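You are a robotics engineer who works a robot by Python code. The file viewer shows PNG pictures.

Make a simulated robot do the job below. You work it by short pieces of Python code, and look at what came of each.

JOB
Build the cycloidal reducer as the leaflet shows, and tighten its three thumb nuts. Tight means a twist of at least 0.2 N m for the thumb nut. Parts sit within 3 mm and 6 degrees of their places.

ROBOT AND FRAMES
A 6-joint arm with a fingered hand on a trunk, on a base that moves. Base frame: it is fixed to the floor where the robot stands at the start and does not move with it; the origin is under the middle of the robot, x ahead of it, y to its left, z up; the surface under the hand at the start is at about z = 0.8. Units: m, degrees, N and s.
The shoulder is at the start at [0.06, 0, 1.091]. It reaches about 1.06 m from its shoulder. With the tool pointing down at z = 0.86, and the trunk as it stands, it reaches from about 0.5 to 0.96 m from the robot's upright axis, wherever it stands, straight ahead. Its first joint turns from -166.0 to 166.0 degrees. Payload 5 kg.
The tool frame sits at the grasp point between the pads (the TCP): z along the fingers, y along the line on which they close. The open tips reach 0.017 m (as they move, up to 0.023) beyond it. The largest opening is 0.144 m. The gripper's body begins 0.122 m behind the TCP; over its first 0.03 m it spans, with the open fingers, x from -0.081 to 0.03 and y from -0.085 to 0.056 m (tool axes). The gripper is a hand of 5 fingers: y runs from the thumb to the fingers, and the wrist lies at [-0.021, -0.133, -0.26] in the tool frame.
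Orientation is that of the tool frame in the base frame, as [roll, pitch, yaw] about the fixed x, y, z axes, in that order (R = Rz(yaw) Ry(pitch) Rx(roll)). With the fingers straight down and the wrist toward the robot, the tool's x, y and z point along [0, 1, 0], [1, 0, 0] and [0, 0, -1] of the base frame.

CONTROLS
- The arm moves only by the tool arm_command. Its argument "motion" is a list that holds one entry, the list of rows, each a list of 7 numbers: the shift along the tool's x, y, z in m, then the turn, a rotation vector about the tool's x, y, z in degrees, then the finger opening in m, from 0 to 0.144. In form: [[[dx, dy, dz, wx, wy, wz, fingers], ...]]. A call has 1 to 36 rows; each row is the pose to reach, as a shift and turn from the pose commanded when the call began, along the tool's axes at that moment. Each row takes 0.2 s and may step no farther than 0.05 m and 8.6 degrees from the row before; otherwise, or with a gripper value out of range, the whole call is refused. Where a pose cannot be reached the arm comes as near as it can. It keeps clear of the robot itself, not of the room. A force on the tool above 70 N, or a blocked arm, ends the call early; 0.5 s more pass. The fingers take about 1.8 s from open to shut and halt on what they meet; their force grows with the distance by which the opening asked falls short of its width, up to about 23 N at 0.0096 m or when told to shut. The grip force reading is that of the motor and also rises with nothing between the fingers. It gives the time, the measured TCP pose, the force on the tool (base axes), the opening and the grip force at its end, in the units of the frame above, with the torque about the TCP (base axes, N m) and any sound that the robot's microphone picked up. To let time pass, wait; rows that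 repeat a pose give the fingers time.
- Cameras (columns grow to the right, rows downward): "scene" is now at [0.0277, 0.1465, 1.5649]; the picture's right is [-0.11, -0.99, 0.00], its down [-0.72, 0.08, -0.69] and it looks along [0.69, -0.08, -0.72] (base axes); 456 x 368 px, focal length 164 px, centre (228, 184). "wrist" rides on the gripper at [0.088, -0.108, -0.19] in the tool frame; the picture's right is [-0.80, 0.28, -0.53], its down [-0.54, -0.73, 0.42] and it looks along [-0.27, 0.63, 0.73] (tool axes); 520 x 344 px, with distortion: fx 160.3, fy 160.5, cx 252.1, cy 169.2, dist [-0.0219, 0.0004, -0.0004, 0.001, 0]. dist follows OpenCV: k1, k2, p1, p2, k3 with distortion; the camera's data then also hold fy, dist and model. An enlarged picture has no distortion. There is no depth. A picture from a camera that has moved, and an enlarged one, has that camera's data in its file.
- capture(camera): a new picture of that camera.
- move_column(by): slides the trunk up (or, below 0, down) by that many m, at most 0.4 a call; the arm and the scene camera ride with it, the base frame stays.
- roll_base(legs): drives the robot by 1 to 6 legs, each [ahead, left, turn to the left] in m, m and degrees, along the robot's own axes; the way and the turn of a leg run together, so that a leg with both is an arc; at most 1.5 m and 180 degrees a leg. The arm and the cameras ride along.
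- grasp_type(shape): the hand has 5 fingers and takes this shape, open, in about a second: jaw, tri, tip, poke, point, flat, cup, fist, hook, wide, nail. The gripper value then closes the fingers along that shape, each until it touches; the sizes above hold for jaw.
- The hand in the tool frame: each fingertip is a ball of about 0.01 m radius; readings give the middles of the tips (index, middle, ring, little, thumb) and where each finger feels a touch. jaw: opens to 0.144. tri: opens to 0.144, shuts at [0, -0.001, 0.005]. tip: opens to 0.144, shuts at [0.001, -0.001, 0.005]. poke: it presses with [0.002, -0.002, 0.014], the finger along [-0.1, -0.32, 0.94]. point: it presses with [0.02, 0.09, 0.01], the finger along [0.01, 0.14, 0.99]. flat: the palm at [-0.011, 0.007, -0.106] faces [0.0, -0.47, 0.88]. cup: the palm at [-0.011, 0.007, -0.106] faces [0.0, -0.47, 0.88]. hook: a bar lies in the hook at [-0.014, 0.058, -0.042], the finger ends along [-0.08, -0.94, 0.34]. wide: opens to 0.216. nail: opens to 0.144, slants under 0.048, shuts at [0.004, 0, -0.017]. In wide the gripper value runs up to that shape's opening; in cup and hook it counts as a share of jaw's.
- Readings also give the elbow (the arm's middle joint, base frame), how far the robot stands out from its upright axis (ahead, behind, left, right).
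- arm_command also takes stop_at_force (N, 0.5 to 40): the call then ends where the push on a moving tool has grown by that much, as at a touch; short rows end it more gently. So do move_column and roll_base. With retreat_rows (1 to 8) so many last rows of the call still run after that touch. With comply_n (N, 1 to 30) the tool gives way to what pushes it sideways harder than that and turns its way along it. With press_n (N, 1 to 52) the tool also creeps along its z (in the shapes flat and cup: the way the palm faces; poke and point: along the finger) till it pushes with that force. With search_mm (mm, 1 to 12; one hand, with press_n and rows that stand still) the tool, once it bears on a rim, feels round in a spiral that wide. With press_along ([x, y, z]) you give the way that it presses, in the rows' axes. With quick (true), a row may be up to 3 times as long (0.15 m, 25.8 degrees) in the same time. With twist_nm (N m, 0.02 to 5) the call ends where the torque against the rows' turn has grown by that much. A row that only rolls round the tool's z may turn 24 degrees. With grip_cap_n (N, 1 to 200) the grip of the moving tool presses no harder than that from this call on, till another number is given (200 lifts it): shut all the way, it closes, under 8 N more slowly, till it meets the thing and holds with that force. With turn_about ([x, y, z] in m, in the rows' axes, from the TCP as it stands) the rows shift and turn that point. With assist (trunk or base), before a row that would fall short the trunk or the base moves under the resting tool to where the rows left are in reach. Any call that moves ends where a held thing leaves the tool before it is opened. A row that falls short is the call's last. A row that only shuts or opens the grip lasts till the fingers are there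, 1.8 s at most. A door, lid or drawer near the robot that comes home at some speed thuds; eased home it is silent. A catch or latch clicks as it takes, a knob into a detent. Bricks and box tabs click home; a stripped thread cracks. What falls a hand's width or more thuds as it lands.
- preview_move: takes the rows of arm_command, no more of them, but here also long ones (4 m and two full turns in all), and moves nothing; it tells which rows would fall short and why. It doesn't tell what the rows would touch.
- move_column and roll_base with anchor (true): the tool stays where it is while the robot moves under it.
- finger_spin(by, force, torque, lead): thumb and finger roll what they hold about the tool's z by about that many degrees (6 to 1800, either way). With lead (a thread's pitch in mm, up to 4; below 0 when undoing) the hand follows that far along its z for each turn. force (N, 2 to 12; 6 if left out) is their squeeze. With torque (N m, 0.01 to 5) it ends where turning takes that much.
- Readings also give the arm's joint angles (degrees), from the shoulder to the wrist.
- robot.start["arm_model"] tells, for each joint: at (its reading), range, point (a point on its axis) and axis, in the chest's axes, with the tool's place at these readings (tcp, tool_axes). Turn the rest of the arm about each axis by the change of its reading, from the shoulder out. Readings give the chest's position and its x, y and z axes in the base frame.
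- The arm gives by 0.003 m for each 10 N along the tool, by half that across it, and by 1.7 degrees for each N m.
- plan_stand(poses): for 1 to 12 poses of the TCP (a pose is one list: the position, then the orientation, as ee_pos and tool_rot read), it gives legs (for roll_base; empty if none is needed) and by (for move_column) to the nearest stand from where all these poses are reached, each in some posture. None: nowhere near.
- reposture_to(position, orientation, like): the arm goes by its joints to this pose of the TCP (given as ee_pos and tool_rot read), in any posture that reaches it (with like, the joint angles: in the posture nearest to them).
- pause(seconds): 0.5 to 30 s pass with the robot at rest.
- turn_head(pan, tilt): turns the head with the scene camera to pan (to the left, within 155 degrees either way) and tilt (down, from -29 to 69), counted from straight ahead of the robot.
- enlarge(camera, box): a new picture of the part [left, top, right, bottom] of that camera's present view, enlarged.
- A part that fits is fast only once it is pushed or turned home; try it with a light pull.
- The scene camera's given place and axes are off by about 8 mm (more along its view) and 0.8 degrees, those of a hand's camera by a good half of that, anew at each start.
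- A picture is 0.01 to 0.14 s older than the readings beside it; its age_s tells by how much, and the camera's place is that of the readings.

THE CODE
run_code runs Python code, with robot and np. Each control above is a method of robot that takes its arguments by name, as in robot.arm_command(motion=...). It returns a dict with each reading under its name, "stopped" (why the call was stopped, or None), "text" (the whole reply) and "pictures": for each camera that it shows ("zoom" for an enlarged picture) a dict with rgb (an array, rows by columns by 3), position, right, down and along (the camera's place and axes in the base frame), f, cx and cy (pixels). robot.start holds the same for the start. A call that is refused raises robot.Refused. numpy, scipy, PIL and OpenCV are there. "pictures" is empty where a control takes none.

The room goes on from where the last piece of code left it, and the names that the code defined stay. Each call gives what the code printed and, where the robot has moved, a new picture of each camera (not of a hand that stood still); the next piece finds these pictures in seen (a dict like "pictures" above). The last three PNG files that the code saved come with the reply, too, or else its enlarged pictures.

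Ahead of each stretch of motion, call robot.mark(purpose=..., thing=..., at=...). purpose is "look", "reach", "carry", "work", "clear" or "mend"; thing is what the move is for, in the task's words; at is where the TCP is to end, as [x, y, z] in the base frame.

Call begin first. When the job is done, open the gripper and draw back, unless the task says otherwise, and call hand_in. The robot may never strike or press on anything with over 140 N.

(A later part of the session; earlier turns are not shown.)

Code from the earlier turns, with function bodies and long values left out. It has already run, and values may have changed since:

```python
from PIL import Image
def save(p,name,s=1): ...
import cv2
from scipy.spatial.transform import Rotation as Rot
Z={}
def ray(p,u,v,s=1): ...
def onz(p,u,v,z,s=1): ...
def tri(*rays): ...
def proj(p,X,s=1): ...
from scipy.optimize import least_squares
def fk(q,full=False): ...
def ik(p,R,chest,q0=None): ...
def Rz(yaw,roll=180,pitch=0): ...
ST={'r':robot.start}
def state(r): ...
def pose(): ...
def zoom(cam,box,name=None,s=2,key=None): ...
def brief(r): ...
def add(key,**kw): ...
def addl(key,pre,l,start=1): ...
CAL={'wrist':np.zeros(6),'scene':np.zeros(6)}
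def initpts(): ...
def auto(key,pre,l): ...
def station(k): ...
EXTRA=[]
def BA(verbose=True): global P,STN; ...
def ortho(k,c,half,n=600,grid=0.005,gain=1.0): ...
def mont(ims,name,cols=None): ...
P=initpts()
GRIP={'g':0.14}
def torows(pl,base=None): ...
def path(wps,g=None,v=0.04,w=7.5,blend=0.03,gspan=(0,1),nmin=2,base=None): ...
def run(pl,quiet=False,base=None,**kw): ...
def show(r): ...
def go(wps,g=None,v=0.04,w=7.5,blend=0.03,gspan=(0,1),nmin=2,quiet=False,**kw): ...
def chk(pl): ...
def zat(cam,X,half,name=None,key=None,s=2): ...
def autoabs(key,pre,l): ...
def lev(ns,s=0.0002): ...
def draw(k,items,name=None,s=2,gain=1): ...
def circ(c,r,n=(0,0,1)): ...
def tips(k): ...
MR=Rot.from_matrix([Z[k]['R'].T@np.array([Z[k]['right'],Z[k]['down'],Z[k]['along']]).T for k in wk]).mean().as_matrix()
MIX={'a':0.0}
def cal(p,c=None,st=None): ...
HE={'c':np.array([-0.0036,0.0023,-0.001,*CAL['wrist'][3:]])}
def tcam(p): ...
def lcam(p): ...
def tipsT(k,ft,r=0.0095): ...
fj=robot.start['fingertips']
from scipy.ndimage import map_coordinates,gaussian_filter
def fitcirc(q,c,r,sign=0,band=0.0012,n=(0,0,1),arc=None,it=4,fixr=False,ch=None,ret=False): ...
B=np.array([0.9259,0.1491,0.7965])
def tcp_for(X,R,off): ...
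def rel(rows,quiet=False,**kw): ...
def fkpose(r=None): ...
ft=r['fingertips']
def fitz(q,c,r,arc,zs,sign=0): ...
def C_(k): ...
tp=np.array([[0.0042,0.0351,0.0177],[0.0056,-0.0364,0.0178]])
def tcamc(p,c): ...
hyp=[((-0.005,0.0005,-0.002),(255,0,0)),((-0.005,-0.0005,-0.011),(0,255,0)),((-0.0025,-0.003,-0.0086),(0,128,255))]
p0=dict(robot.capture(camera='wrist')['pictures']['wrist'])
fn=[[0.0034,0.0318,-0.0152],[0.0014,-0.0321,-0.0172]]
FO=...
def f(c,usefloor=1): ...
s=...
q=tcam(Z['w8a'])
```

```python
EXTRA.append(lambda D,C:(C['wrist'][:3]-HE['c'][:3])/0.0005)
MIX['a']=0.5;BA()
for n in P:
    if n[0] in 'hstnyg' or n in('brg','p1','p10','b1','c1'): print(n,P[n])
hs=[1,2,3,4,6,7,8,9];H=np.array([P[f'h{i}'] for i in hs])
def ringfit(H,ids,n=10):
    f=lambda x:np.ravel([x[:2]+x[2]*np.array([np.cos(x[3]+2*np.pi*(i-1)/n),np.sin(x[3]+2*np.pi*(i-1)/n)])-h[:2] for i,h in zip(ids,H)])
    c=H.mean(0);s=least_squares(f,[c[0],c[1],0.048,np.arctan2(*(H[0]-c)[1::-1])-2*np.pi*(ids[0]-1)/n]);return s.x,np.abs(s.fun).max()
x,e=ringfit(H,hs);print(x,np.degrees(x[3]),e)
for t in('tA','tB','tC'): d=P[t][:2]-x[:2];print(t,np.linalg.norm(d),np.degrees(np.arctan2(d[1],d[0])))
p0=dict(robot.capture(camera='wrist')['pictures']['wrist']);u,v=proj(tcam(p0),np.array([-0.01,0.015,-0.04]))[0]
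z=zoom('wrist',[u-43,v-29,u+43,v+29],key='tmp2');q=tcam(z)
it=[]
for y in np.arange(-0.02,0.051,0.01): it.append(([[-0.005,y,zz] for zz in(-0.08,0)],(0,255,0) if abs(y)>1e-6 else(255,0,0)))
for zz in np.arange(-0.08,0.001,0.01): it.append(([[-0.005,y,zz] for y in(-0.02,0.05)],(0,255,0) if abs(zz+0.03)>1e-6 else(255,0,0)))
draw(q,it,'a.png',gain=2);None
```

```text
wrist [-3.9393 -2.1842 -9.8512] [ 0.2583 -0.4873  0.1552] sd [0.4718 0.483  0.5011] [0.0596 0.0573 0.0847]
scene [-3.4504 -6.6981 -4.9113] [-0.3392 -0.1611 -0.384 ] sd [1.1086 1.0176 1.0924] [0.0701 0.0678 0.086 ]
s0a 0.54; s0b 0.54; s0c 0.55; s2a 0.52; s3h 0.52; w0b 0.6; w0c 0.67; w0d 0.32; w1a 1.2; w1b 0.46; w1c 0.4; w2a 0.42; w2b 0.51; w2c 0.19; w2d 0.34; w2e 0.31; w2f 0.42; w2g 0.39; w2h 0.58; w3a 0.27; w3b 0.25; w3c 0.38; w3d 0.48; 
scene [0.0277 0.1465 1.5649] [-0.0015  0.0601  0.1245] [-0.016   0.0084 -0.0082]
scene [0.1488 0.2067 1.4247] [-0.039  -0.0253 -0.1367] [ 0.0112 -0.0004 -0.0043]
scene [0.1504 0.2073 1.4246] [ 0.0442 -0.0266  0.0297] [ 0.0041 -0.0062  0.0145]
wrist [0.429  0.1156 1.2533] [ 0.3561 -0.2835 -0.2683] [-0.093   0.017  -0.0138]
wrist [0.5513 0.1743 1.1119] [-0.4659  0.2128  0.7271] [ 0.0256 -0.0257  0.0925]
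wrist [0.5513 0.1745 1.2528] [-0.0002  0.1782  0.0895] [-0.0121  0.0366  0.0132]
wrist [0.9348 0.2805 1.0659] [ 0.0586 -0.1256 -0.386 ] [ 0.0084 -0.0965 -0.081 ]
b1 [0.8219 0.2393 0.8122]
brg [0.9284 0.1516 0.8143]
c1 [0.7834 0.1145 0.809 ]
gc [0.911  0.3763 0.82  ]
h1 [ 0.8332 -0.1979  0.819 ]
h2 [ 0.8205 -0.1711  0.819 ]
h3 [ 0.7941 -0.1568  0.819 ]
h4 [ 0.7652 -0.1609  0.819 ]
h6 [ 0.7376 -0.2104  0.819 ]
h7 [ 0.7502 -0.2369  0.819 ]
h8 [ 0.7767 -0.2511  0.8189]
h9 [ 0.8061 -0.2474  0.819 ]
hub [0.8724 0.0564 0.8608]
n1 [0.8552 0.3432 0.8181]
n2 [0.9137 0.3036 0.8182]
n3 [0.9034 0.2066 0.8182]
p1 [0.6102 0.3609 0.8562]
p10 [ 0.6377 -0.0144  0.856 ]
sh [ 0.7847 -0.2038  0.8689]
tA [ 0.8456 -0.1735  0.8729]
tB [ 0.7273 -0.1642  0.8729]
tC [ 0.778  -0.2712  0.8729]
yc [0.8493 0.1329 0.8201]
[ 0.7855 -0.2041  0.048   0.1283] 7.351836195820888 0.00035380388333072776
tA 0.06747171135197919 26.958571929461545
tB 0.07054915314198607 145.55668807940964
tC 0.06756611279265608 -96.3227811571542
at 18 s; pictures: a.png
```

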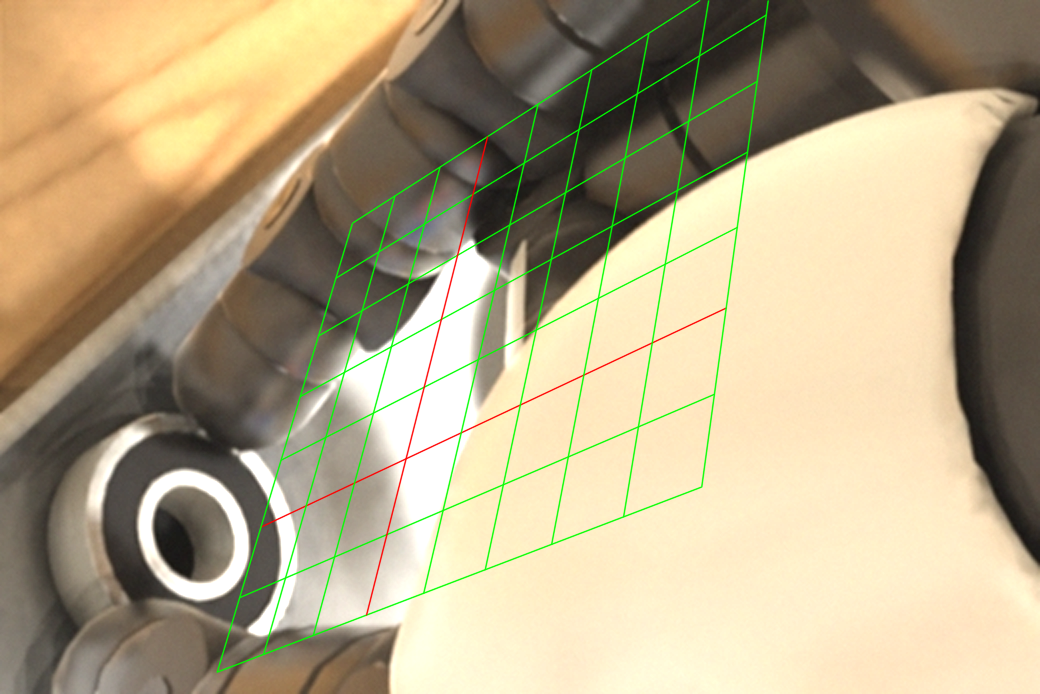

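```python
HE['c'][3:]=CAL['wrist'][3:]*0.0+HE['c'][3:]
HC=np.array([0.7855,-0.2041,0.819]);HA=7.35
p,R_=pose();GRIP['g']=0.0
Rp=Rz(25);Th=tcp_for([HC[0],HC[1],0.869+0.033],Rp,[0,-0.0012,0.018])
robot.mark(purpose='carry',thing='bearing',at=list(Th))
r=rel([[0,0,-z,0,0,0,0] for z in(0.004,0.012,0.022)],quiet=True);show(r)
pl=path([(p+[-0.012,-0.005,0.085],Rz(27)),([0.86,0.02,0.925],Rz(26)),(Th,Rp)],g=0);chk(pl)
if r['opening']>0.02: r=run(pl)
zat('wrist',HC+[0,0,0.03],62,'a.png','w9a');zat('scene',HC+[0,0,0.06],30,'b.png','s9a');None
```

```text
t: 19.7 | ee_pos: [0.9267, 0.1533, 0.8374] | tool_rot: [179.8, 0.3, 26.7] | contact_force: [0.2, 0.0, 0.8] | moment: [-0.03, 0.01, 0.0] | opening: 0.0095 | grasp_force: 0.1 | joint angles: [-16.9, 47.7, 0.0, 56.2, -63.9, 87.0, 65.2] | joints allow a turn about the tool's z of: [20.0, -140.0] | stopped in row 3: the held thing left the tool; the commanded pose is now the measured one
   index [0.0007 0.0138 0.0065] thumb [-0.0003 -0.0188  0.0044] mid [ 0.0002 -0.0025  0.0054]
n 13 end [ 16.4  18.5  90.2 -51.6  59.4  50.7   0. ] min [-17.  18.  55. -65.  59.  51.   0.] max [ 16.4  47.   90.2 -51.6  90.8  64.2   0. ]
at 20 s; pictures: scene, wrist, a.png, b.png
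```

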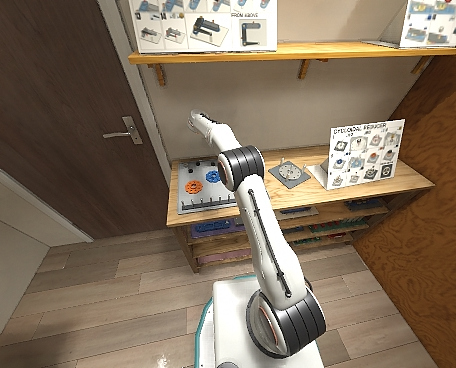

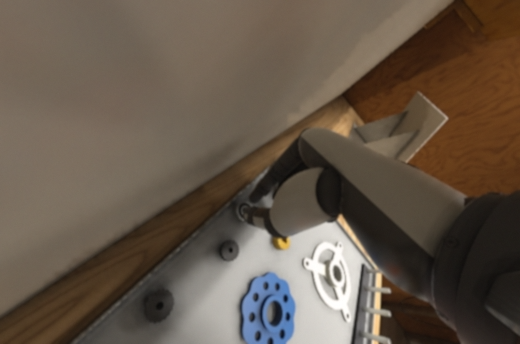

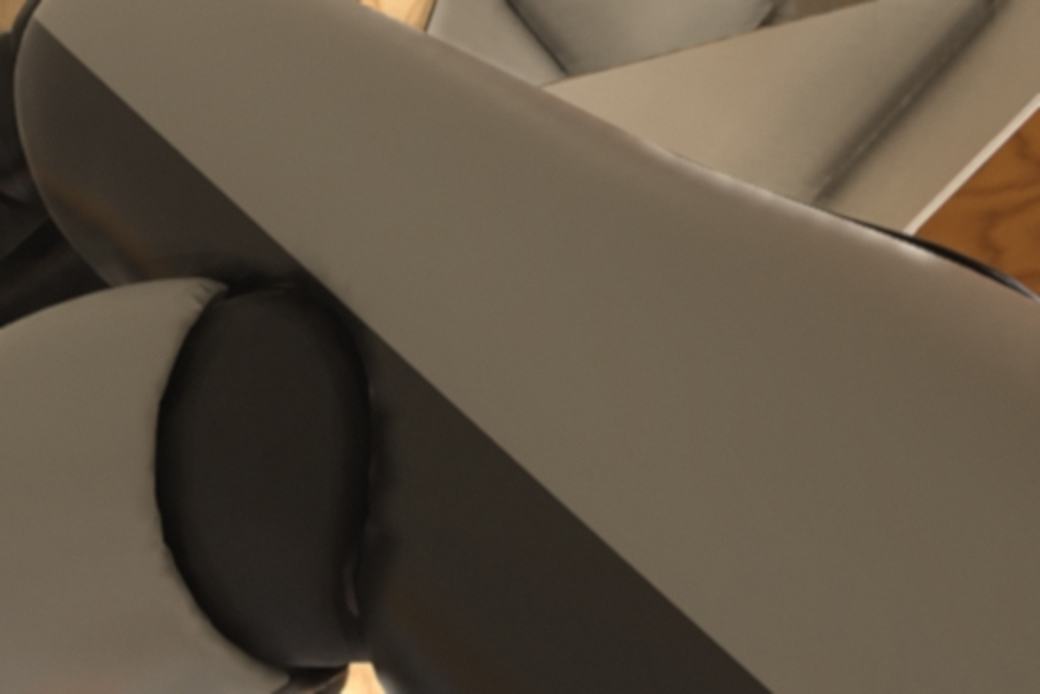

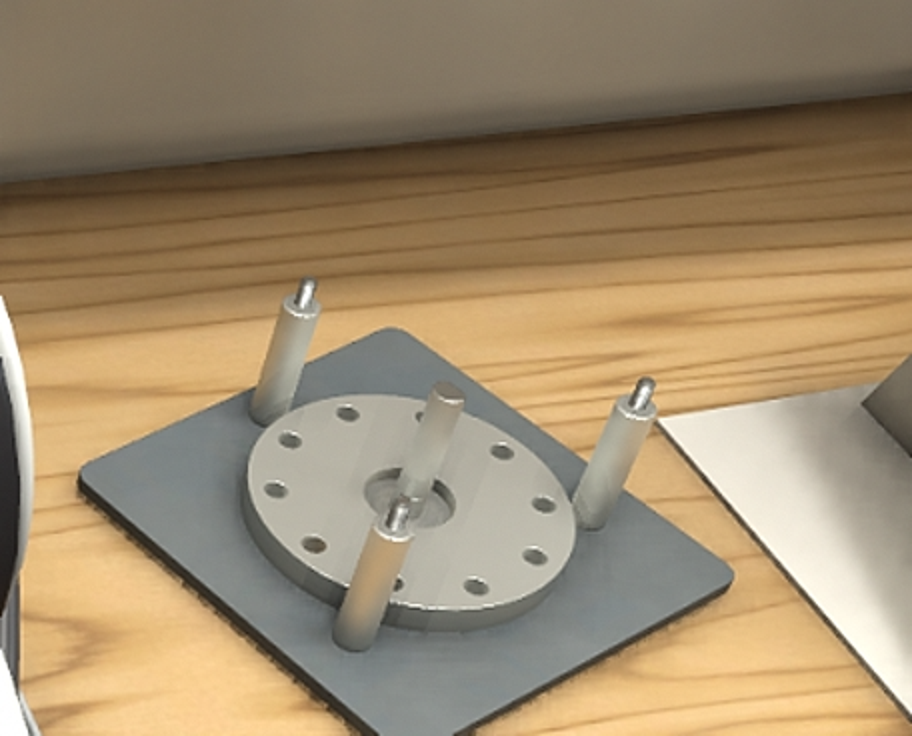

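```python
zat('wrist',[0.915,0.165,0.815],55,key='w10a');q=lcam('w10a');print(ST['r']['ee_pos'],fkpose()[0])
print(fitcirc(q,[0.926,0.153,0.8145],0.0135,+1,band=0.004),fitcirc(q,[0.901,0.2066,0.817],0.0032,+1,band=0.003))
draw(q,[],'a.png',gain=1.8)
def grid(q,x,yr,zr):
    it=[]
    for y in np.arange(yr[0],yr[1]+1e-4,0.01): it.append(([[x,y,zz] for zz in zr],(0,255,0) if abs(y)>1e-6 else(255,0,0)))
    for zz in np.arange(zr[0],zr[1]+1e-4,0.01): it.append(([[x,y,zz] for y in yr],(0,255,0) if abs(zz)>1e-6 else(255,0,0)))
    return it
def side(q,x,yr=(-0.09,0.08),zr=(-0.08,0.03),k=6000,gain=2):
    Y,Zz=np.meshgrid(np.arange(yr[0],yr[1],1/k),np.arange(zr[0],zr[1],1/k))
    uv=proj(q,np.stack([np.full(Y.size,x),Y.ravel(),Zz.ravel()],1)).astype(np.float32).reshape(*Y.shape,2)
    im=np.clip(cv2.remap(np.asarray(q['rgb']).astype(np.uint8),uv[...,0],uv[...,1],cv2.INTER_CUBIC)*float(gain),0,255).astype(np.uint8)
    for y in np.arange(np.ceil(yr[0]*100),yr[1]*100):
        for z in np.arange(np.ceil(zr[0]*100),zr[1]*100): cv2.circle(im,(int((y/100-yr[0])*k),int((z/100-zr[0])*k)),3 if y==0 or z==0 else 2,(255,0,0) if y==0 or z==0 else(0,255,0),-1)
    return im
Image.fromarray(side(tcam(Z['w3f']),0.012)).save('b.png')
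```

```text
[0.9267, 0.1533, 0.8374] [0.9264 0.1535 0.8389]
(array([0.9236, 0.1528, 0.8145]), np.float64(0.014608768059977989), 0.34104396954855754) (array([0.9009, 0.2072, 0.817 ]), np.float64(0.0040329049298363315), 0.1642834651583106)
at 20 s; pictures: a.png, b.png
```

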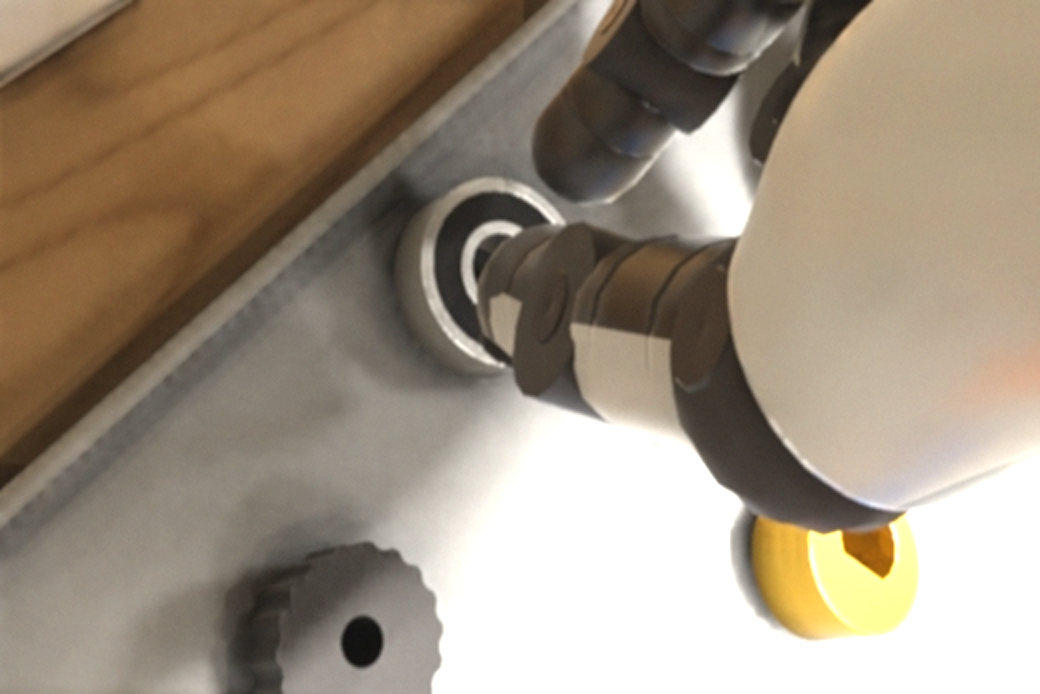

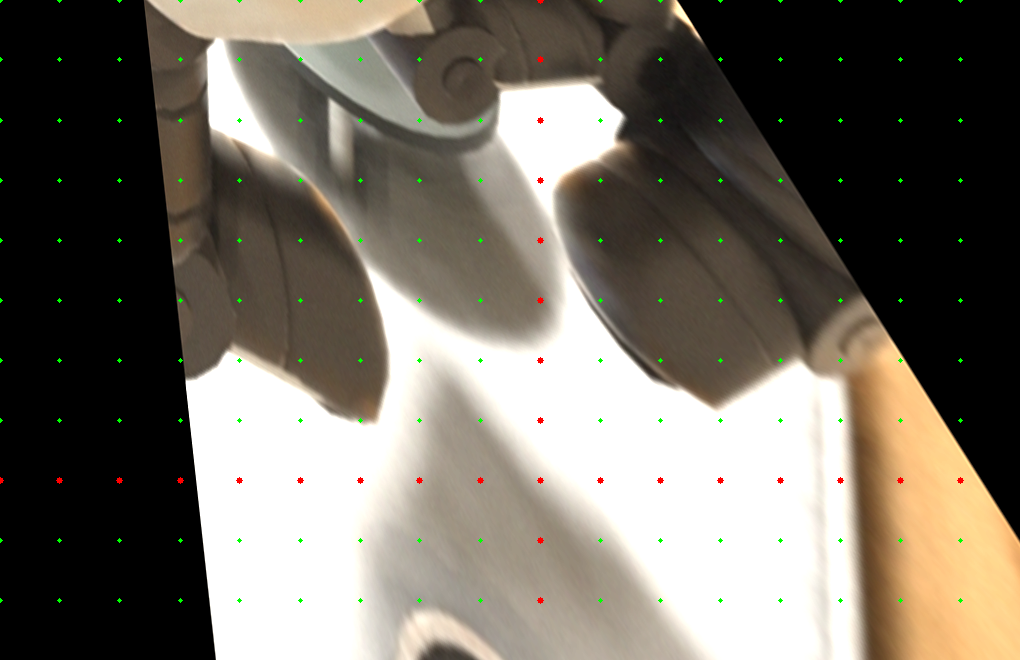

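```python
q=tcam(Z['w10a']);c,rr,e=fitcirc(q,onz(q,503,265,0.0235,2),0.0135,+1,band=0.0015,arc=[(-60,110)],fixr=True);print(c,e)
robot.mark(purpose='mend',thing='bearing',at=[0.905,0.151,0.823])
dx,dy=c[0]-0.0003,c[1]+0.001
if abs(dx)<0.004 and abs(dy)<0.004:
    r=rel([[0,0,0,0,0,0,0.040],[dx,dy,0.006,0,0,0,0.040],[dx,dy,0.012,0,0,0,0.040],[dx,dy,0.0142,0,0,0,0.040],[dx,dy,0.0142,0,0,0,0.0]],grip_cap_n=3)
    if 0.024<r['opening']<0.034:
        p,R_=pose();r=go([(p+[-0.022,-0.002,0],Rot.from_euler('z',9,degrees=True).as_matrix()@R_)],v=0.008)
zat('wrist',pose()[0],55,key='w11a');q=tcam(Z['w11a']);print(fitcirc(q,[0,-0.001,0.009],0.0135,+1,band=0.003));draw(q,[],'a.png',gain=1.5);None
```

```text
[ 0.0014 -0.0065  0.0235] 0.05004819190855208
(array([-0.0002,  0.0014,  0.009 ]), np.float64(0.013254978949822678), 0.3932506396478527)
at 20 s; pictures: a.png
```

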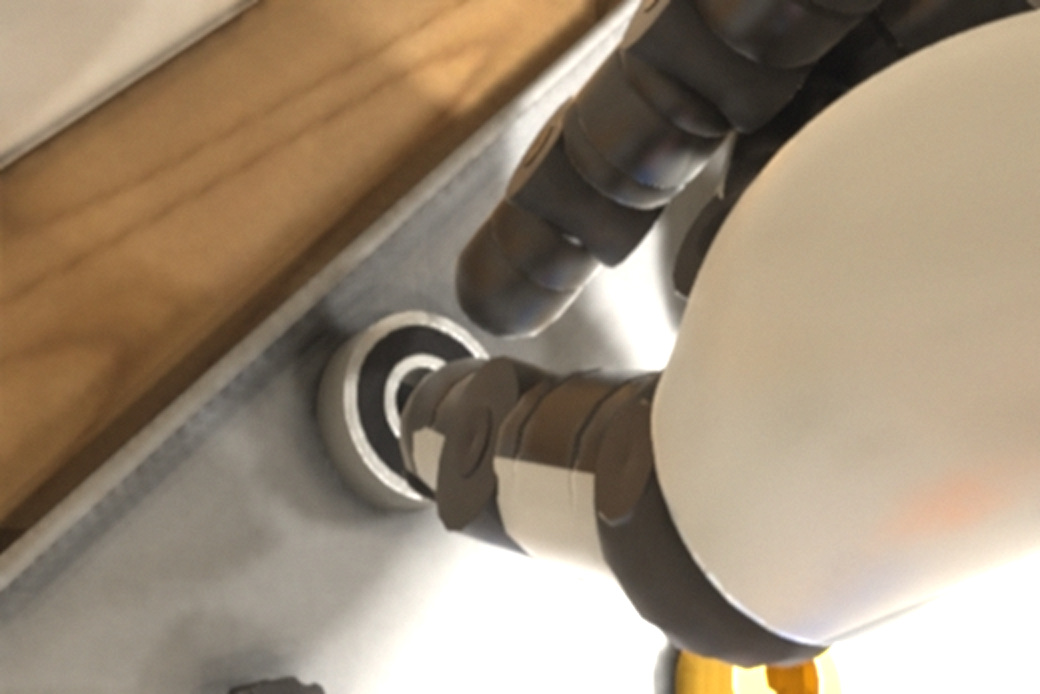

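```python
robot.mark(purpose='mend',thing='bearing',at=[0.8995,0.157,0.828])
r=rel([[0.0002,-0.009,0,0,0,0,0],[0.0004,-0.0165,0.002,0,0,0,0],[0.0004,-0.0165,0.006,0,0,0,0],[0.0004,-0.0165,0.009,0,0,0,0],[0.0004,-0.0165,0.0115,0,0,0,0]],stop_at_force=1.8)
zat('wrist',pose()[0],50,key='w12a');q=tcam(Z['w12a']);draw(q,[(circ([0.001,0.010,0.0235-(0.8374-r['ee_pos'][2])],0.016),(0,255,0))],'a.png',gain=1.5);None
```

```text
t: 21.6 | ee_pos: [0.9208, 0.1685, 0.8323] | tool_rot: [179.8, 0.3, 26.7] | contact_force: [-0.4, 0.1, 1.3] | moment: [-0.01, -0.02, 0.0] | opening: 0.0001 | grasp_force: 7.0 | joint angles: [-18.3, 47.5, 0.0, 57.4, -64.1, 87.0, 67.0] | joints allow a turn about the tool's z of: [20.0, -150.0] | stopped in row 5: the force on the tool changed by as much as was asked; the commanded pose now lies on the row's line, as far along as the tool got
   index [0.0022 0.0056 0.0062] thumb [ 0.0001 -0.0109  0.0038] mid [ 0.0011 -0.0027  0.005 ]
at 22 s; pictures: scene, wrist, a.png
```

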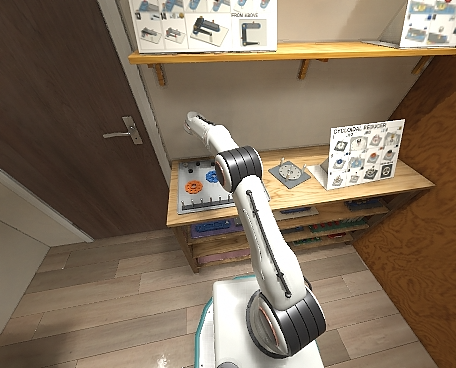

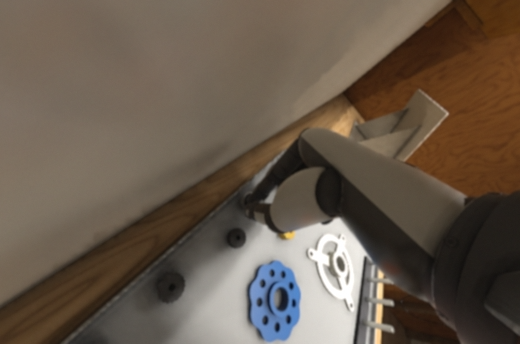

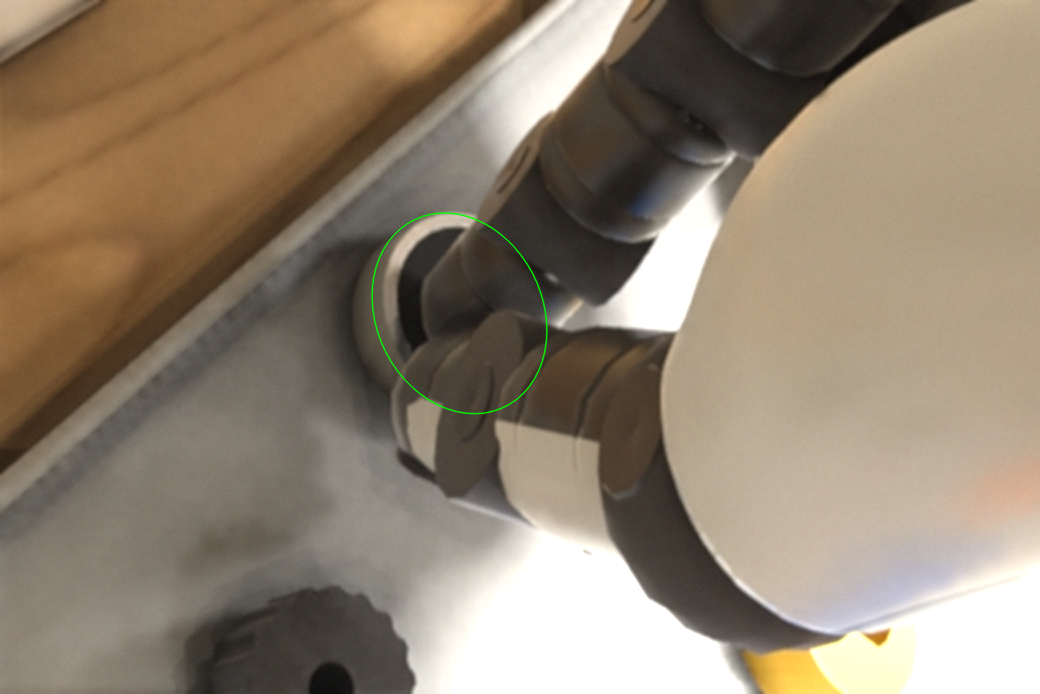

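```python
r=rel([[-0.0005,0.002,0,0,0,0,0],[-0.001,0.004,0,0,0,0,0],[-0.005,0.004,0,0,0,0,0],[-0.011,0.004,0,0,0,0,0],[-0.017,0.004,0,0,0,0,0],[-0.023,0.004,0,0,0,0,0],[-0.026,0.004,0,0,0,0,0]],press_n=2)
zat('wrist',pose()[0],60,key='w13a');q=tcam(Z['w13a']);draw(q,[(circ([0.001,0.008,0.0235-(0.8374-r['ee_pos'][2])],0.016),(0,255,0))],'a.png',gain=1.3);None
```

```text
t: 23.4 | ee_pos: [0.8997, 0.1529, 0.8306] | tool_rot: [179.7, 0.2, 26.9] | contact_force: [0.6, 0.3, 2.8] | moment: [-0.02, -0.03, 0.03] | opening: 0.0001 | grasp_force: 7.0 | joint angles: [-17.6, 42.4, 0.0, 66.4, -63.3, 82.6, 70.7] | joints allow a turn about the tool's z of: [30.0, -60.0]
   index [0.0022 0.0056 0.0062] thumb [ 0.0001 -0.0109  0.0038] mid [ 0.0011 -0.0027  0.005 ]
at 23 s; pictures: scene, wrist, a.png
```

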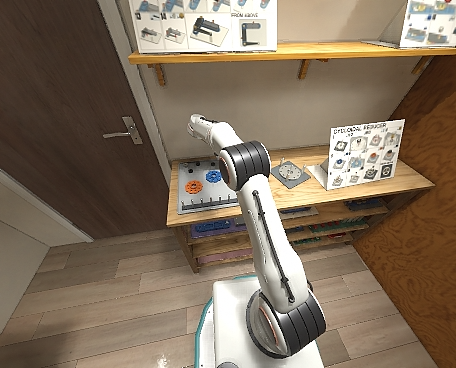

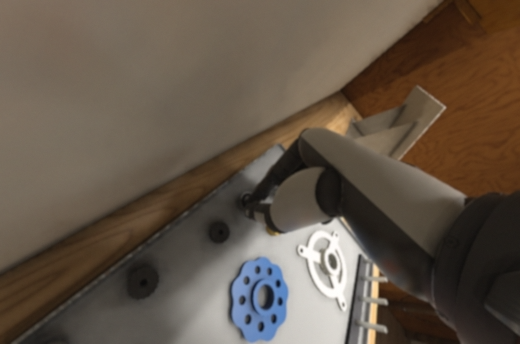

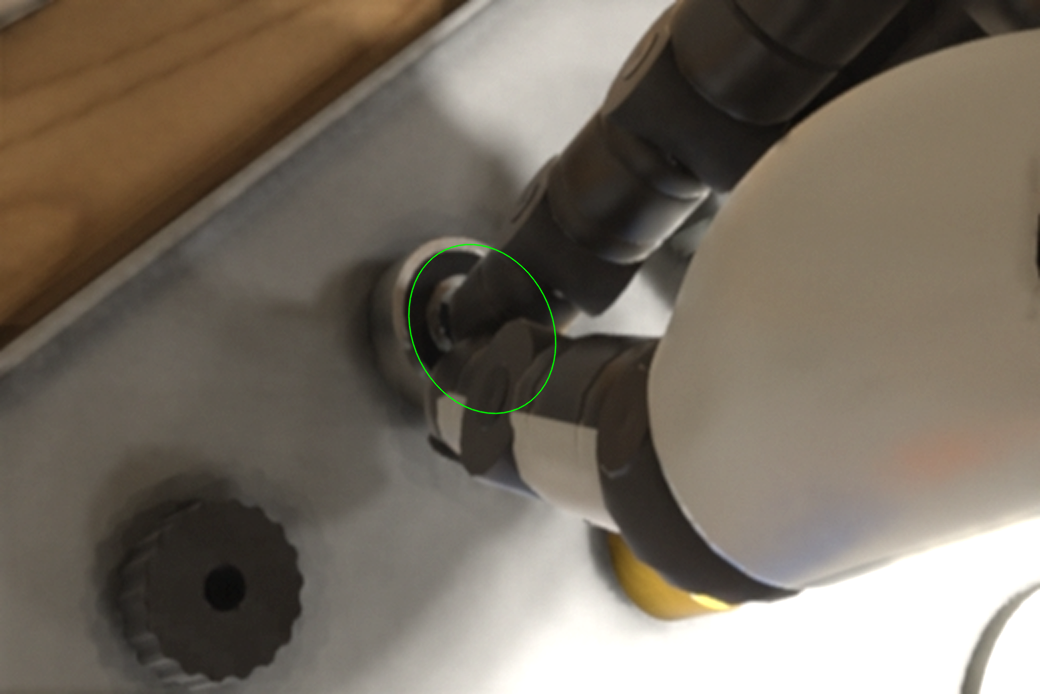

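```python
p,R_=pose();Bb=p+R_@np.array([0.005,0.008,0.0167]);Rg=Rz(38);print(Bb)
T=tcp_for([Bb[0],Bb[1],0.848],Rg,[0.0024,0,0])
robot.mark(purpose='reach',thing='bearing',at=[T[0],T[1],0.81])
r=go([(p+[0,0,0.007],R_),(T,Rg)],v=0.015,blend=0.004,g=0.02,gspan=(0.4,1),quiet=True)
r=state(robot.grasp_type(shape='nail'));GRIP['g']=0.14
rows=[[0,0,z,0,0,0,g] for z,g in((0,0.12),(0.001,0.10),(0.002,0.08),(0.004,0.06),(0.008,0.042),(0.018,0.042),(0.028,0.042),(0.034,0.042))]
r=rel(rows,grip_cap_n=7)
zat('wrist',Bb+[0,0,0.01],55,key='w14a');q=lcam('w14a');c,rr,e=fitcirc(q,[Bb[0],Bb[1],0.8145],0.0135,+1,band=0.003,arc=[(-150,90)]);print(c,rr,e);p,R_=pose();print(R_.T@(c-p))
draw(q,[(circ(c,0.016),(0,255,0))],'a.png',gain=1.5);None
```

```text
[0.9078 0.1479 0.8139]
t: 28.0 | ee_pos: [0.9056, 0.1471, 0.8126] | tool_rot: [179.9, 0.1, 37.6] | contact_force: [-1.2, -0.3, 0.0] | moment: [0.01, -0.01, 0.0] | opening: 0.042 | grasp_force: 0.0 | joint angles: [-15.9, 39.8, 0.0, 73.2, -59.9, 69.2, 68.4] | joints allow a turn about the tool's z of: [40.0, -50.0]
   index [ 0.0024  0.0303 -0.0164] thumb [ 0.0023 -0.0323 -0.0183] mid [ 0.0023 -0.001  -0.0174]
[0.9065 0.1485 0.8145] 0.01349060639532206 0.08264381456820832
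[ 0.0016 -0.0006 -0.0019]
at 28 s; pictures: scene, wrist, a.png
```

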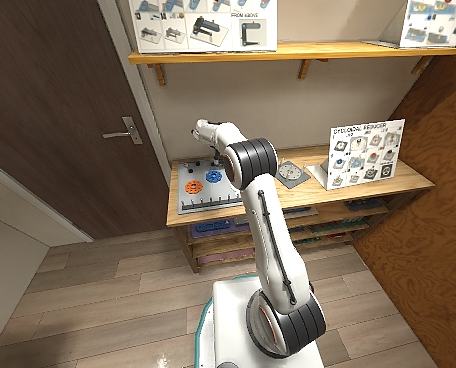

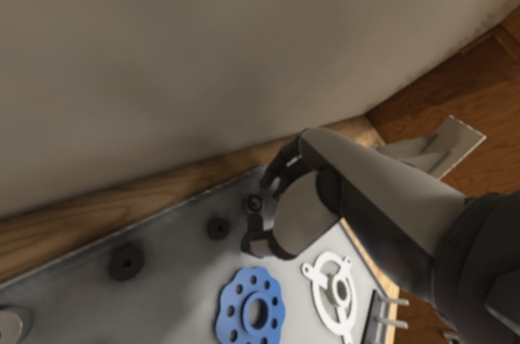

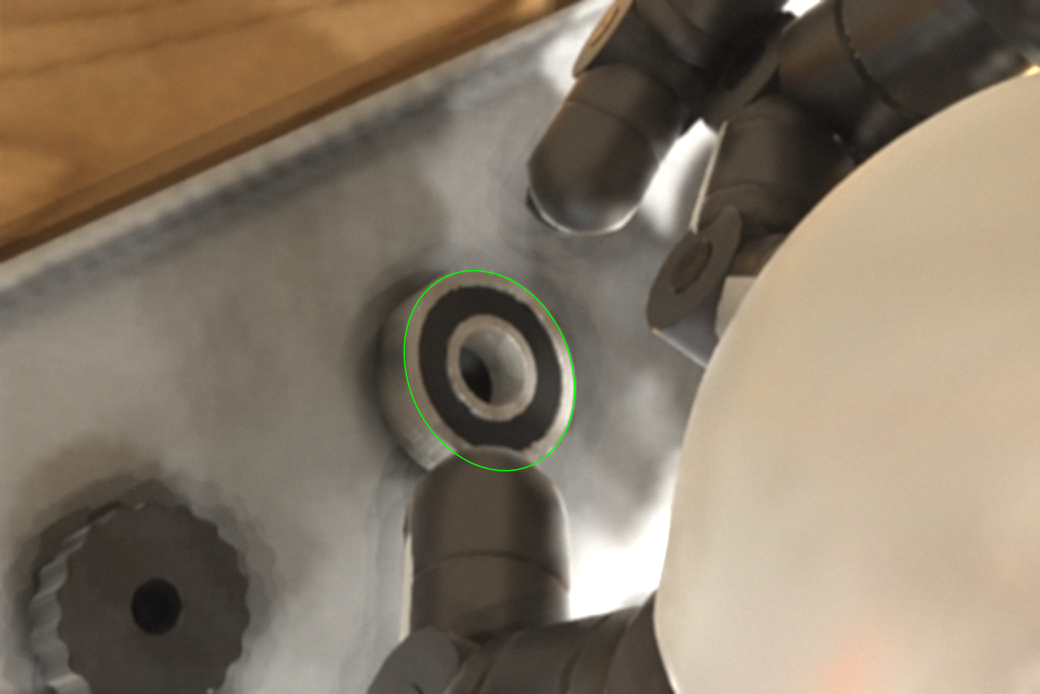

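```python
rows=[[-0.0007,0.0003,z,0,0,0,0.042] for z in(0.005,0.010,0.013,0.016,0.019,0.021)]
r=rel(rows,stop_at_force=2)
if r['ee_pos'][2]<0.801:
    r=rel([[0,0,0,0,0,0,0.0]],grip_cap_n=7,press_n=2.5)
    robot.mark(purpose='carry',thing='bearing',at=[0.785,-0.204,0.895])
    r=rel([[0,0,-z,0,0,0,0] for z in(0.004,0.011,0.02)])
zat('wrist',pose()[0]+[0,0,0.015],45,key='w15a');q=tcam(Z['w15a']);c,rr,e=fitcirc(q,[0.002,-0.001,-0.0185],0.0135,+1,band=0.003);print(c,rr,e)
draw(q,[(circ(c,0.016),(0,255,0))],'a.png',gain=1.5);None
```

```text
t: 29.5 | ee_pos: [0.9055, 0.1451, 0.7998] | tool_rot: [179.9, 0.2, 37.7] | contact_force: [0.5, 0.9, 1.6] | moment: [-0.03, 0.02, 0.01] | opening: 0.042 | grasp_force: 0.0 | touch: [-, -, [-0.0446, 0.0364, -0.0394], -, -] | joint angles: [-15.9, 40.4, 0.0, 74.0, -60.2, 67.9, 69.9] | joints allow a turn about the tool's z of: [40.0, -50.0] | stopped in row 5: the force on the tool changed by as much as was asked; the commanded pose now lies on the row's line, as far along as the tool got
   index [ 0.0024  0.0303 -0.0164] thumb [ 0.0023 -0.0323 -0.0183] mid [ 0.0023 -0.001  -0.0174]
t: 31.4 | ee_pos: [0.9053, 0.1454, 0.7994] | tool_rot: [-179.9, 0.0, 37.7] | contact_force: [0.6, 0.2, 2.4] | moment: [0.05, 0.02, -0.03] | opening: 0.0253 | grasp_force: 6.9 | touch: [[0.0046, 0.0139, -0.0142], -, -, -, [0.0026, -0.0181, -0.0149]] | joint angles: [-15.8, 40.4, 0.0, 74.1, -60.0, 67.7, 69.9] | joints allow a turn about the tool's z of: [40.0, -50.0]
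   index [ 0.0035  0.0209 -0.0158] thumb [ 0.0033 -0.0264 -0.0186] mid [ 0.0034 -0.0028 -0.0172]
t: 32.5 | ee_pos: [0.9054, 0.146, 0.8179] | tool_rot: [180.0, 0.1, 37.8] | contact_force: [-0.5, -0.5, -1.0] | moment: [0.01, 0.01, 0.02] | opening: 0.0239 | grasp_force: 6.4 | touch: [[0.0016, 0.0125, -0.013], -, -, -, [0.0, -0.018, -0.0077]] | joint angles: [-15.9, 39.3, 0.0, 73.0, -59.8, 69.7, 67.7] | joints allow a turn about the tool's z of: [40.0, -50.0]
   index [ 0.0036  0.0196 -0.0157] thumb [ 0.0033 -0.0264 -0.0186] mid [ 0.0034 -0.0034 -0.0171]
[ 0.0023 -0.002  -0.0185] 0.011581508511284708 0.17437582153779876
at 33 s; pictures: scene, wrist, a.png
```

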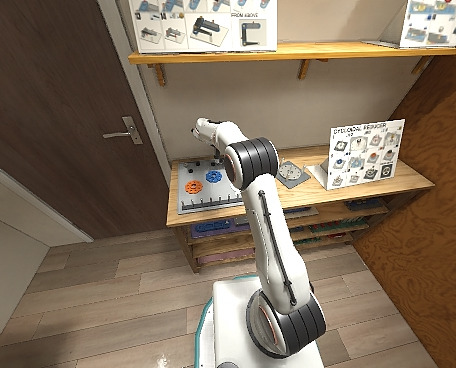

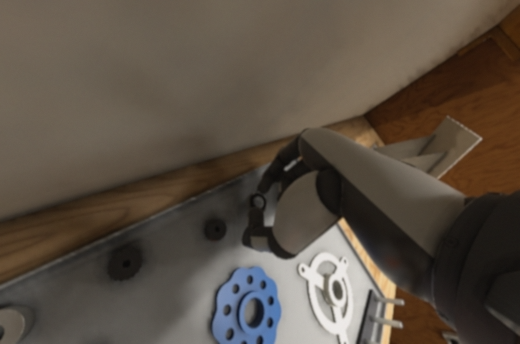

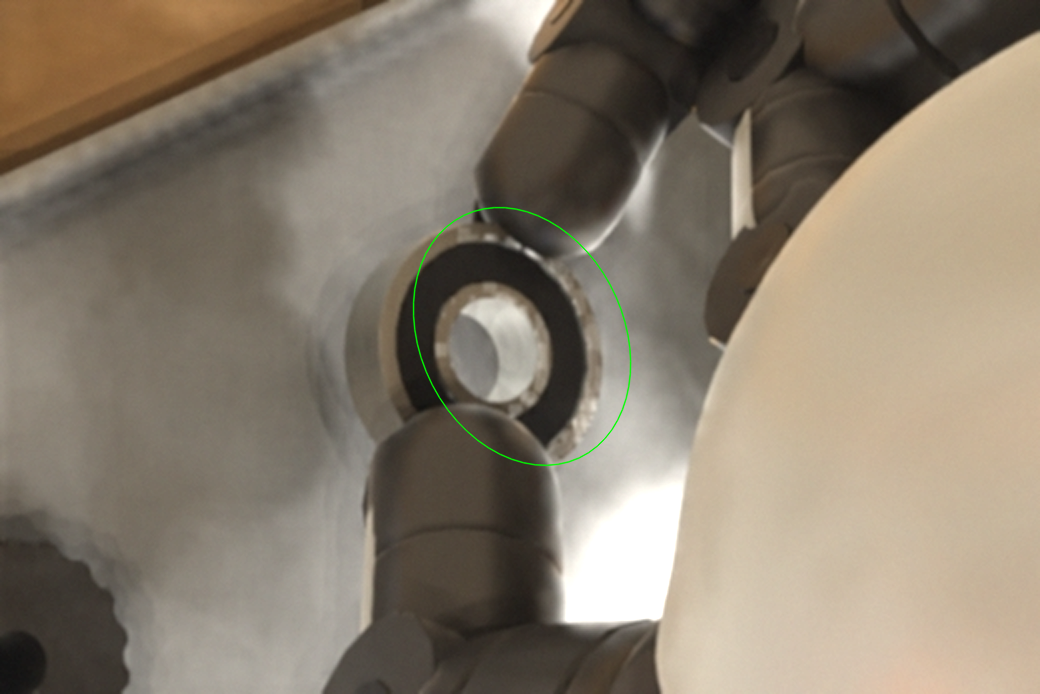

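```python
def fitpose(q,c,R,model,band=0.0012,it=6,dof=(0,1,2,3,4,5),prior=None,ch=None,mask=None,sig=0.6):
    """model: list of (centre in the part's frame, radius, edge sign[, arcs]); returns centre, rotation, median residual mm, sd"""
    im=np.asarray(q['rgb']).astype(float);g=gaussian_filter(im.mean(2) if ch is None else im@np.array(ch,float),sig);H,W=g.shape
    c=np.array(c,float);R=np.array(R,float);c0=c.copy();R0=R.copy();M=[];U=[];S=[]
    for m in model:
        st=max(3,min(15,0.06/m[1]*0.5));th=np.radians(np.arange(0,360,st) if len(m)<4 else np.concatenate([np.arange(a,b,st) for a,b in m[3]]))
        u=np.stack([np.cos(th),np.sin(th),0*th],1);M.append(np.array(m[0])+m[1]*u);U.append(u);S.append(np.full(len(th),m[2]))
    M=np.concatenate(M);U=np.concatenate(U);S=np.concatenate(S);dof=list(dof)
    for i in range(it):
        X=c+M@R.T;u0=proj(q,X);t=proj(q,X+1e-4*np.cross([0,0,1],U)@R.T)-u0;o=proj(q,X+1e-4*U@R.T)-u0
        n=np.stack([t[:,1],-t[:,0]],1);n/=np.linalg.norm(n,axis=1)[:,None];n*=np.sign((n*o).sum(1))[:,None]
        ppm=q['f']/np.median((X-q['position'])@q['along']);b=max(band*ppm,1.8);d=np.linspace(-b,b,61)
        uv=u0[:,None]+d[None,:,None]*n[:,None];I=map_coordinates(g,[uv[...,1].ravel(),uv[...,0].ravel()],order=3,mode='nearest').reshape(len(M),-1)
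        G=np.gradient(I,axis=1);G=np.where(S[:,None]==0,np.abs(G),G*S[:,None]);j=G.argmax(1);w=G.max(1)
        ok=(j>0)&(j<60)&(w>0)&(u0[:,0]>3)&(u0[:,0]<W-4)&(u0[:,1]>3)&(u0[:,1]<H-4)
        if mask is not None: ok&=mask(u0,X)
        w=np.clip(w/np.percentile(w[ok],60),0,1)*ok;e=u0+d[j][:,None]*n
        def ap(x):
            y=np.zeros(6);y[dof]=x;return c+y[:3],Rot.from_rotvec(y[3:]).as_matrix()@R
        def f(x):
            cc,RR=ap(x);r=w*((proj(q,cc+M@RR.T)-e)*n).sum(1)/0.3
            if prior is not None: r=np.r_[r,np.r_[cc-c0,Rot.from_matrix(RR@R0.T).as_rotvec()]/np.array(prior)]
            return r
        s=least_squares(f,np.zeros(len(dof)),loss='cauchy',x_scale=1e-3,f_scale=max(1,b/3));c,R=ap(s.x);band*=0.65
    res=np.abs(s.fun[:len(M)][ok])*0.3/ppm*1000;sd=np.sqrt(np.diag(np.linalg.pinv(s.jac.T@s.jac)))
    return c,R,(round(float(np.median(res)),3),int(ok.sum())),sd
def tilt(R): return np.degrees(np.arctan2(R[:2,2],abs(R[2,2])))
def mdraw(c,R,model,col=(0,255,0)): return [(circ(c+R@np.array(m[0]),m[1],R[:,2]),col) for m in model]
BRG=[((0,0,0),0.0135,1),((0,0,0),0.00843,-1)]
for k,z in(('w8a',0.0082),('w15a',-0.0135)):
    q=tcam(Z[k]);c0=onz(q,*((478,366) if k=='w8a' else(493,350)),z,2)
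    c,R,e,sd=fitpose(q,c0,np.eye(3),BRG,band=0.0015,dof=(0,1,2,3,4),it=8);print(k,c,tilt(R),e,sd)
draw(q,mdraw(c,R,BRG+[((0,0,0),0.016,0),((0,0,0.0095),0.016,0),((0,0,0.01),0.006,0)]),'a.png',gain=1.5);None
```

```text
w8a [ 0.0001 -0.0016  0.0073] [ 0.0982 -0.4809] (0.032, 208) [0.0002 0.0003 0.0005 0.0044 0.0043]
w15a [ 0.0027 -0.0027 -0.0124] [-1.4792  8.3614] (0.047, 206) [0.0002 0.0002 0.0004 0.005  0.0055]
at 33 s; pictures: a.png
```

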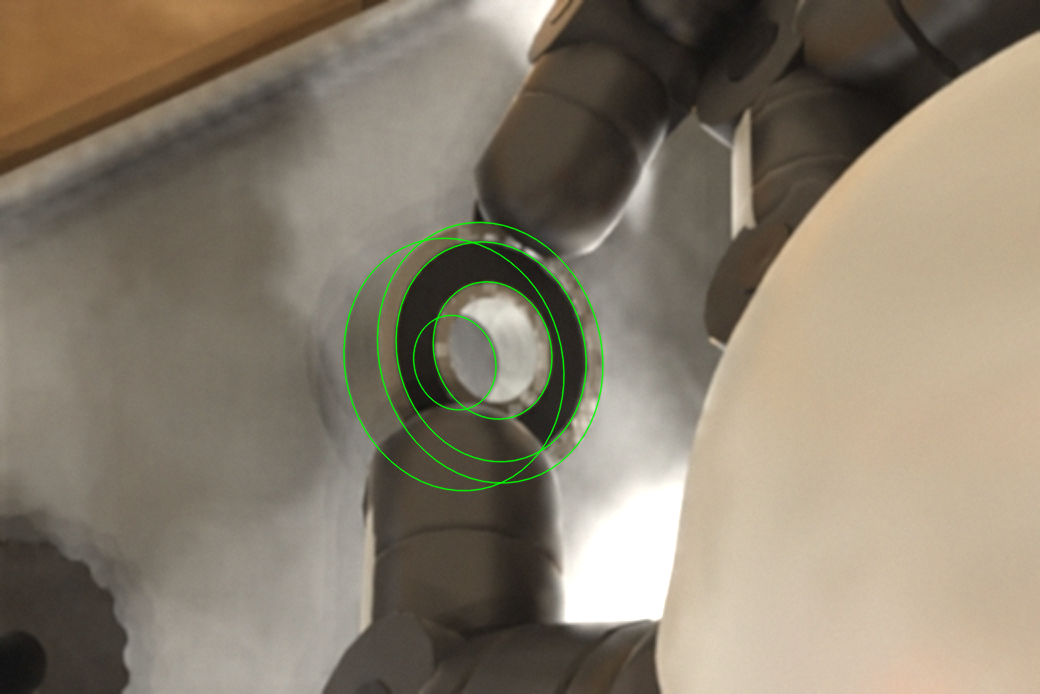

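```python
def align(a,b):
    a=np.array(a,float)/np.linalg.norm(a);b=np.array(b,float)/np.linalg.norm(b);v=np.cross(a,b);s=np.linalg.norm(v)
    return np.eye(3) if s<1e-9 else Rot.from_rotvec(v/s*np.arctan2(s,a@b)).as_matrix()
cb,Rb=c,R
Rp=Rz(27)@align(Rb[:,2],[0,0,1]);Th=tcp_for([HC[0],HC[1],0.869+0.031],Rp,cb+Rb[:,2]*0.01);print(Th)
p,R_=pose();GRIP['g']=0
robot.mark(purpose='carry',thing='bearing',at=list(Th))
pl=path([(p+[-0.003,0.003,0.062],R_),([0.85,0.03,0.895],Rz(33)@align(Rb[:,2]+[0,0,1],[0,0,1])),(Th,Rp)],g=0,v=0.028);chk(pl)
r=run(pl)
zat('wrist',HC+[0,0,0.03],62,'a.png','w16a');zat('scene',HC+[0,0,0.06],30,'b.png','s16a');None
```

```text
[ 0.7838 -0.206   0.8973]
n 18 end [ 20.2  21.7  86.7 -39.5  60.1  38.6   0. ] min [-16.  21.  70. -60.  60.  39.   0.] max [ 20.2  39.1  88.4 -39.5  75.2  66.7   0. ]
t: 37.3 | ee_pos: [0.7829, -0.2068, 0.8965] | tool_rot: [-171.8, -1.7, 27.1] | contact_force: [0.8, -0.6, 0.3] | moment: [-0.03, -0.06, 0.0] | opening: 0.0235 | grasp_force: 6.5 | touch: [[0.0036, 0.0134, -0.0138], -, -, -, [-0.0004, -0.0184, -0.0071]] | joint angles: [20.3, 21.4, 0.0, 87.2, -39.3, 59.5, 38.8] | joints allow a turn about the tool's z of: [70.0, -130.0]
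   index [ 0.0038  0.0213 -0.0165] thumb [ 0.0033 -0.0264 -0.0186] mid [ 0.0036 -0.0026 -0.0175]
at 37 s; pictures: scene, wrist, a.png, b.png
```

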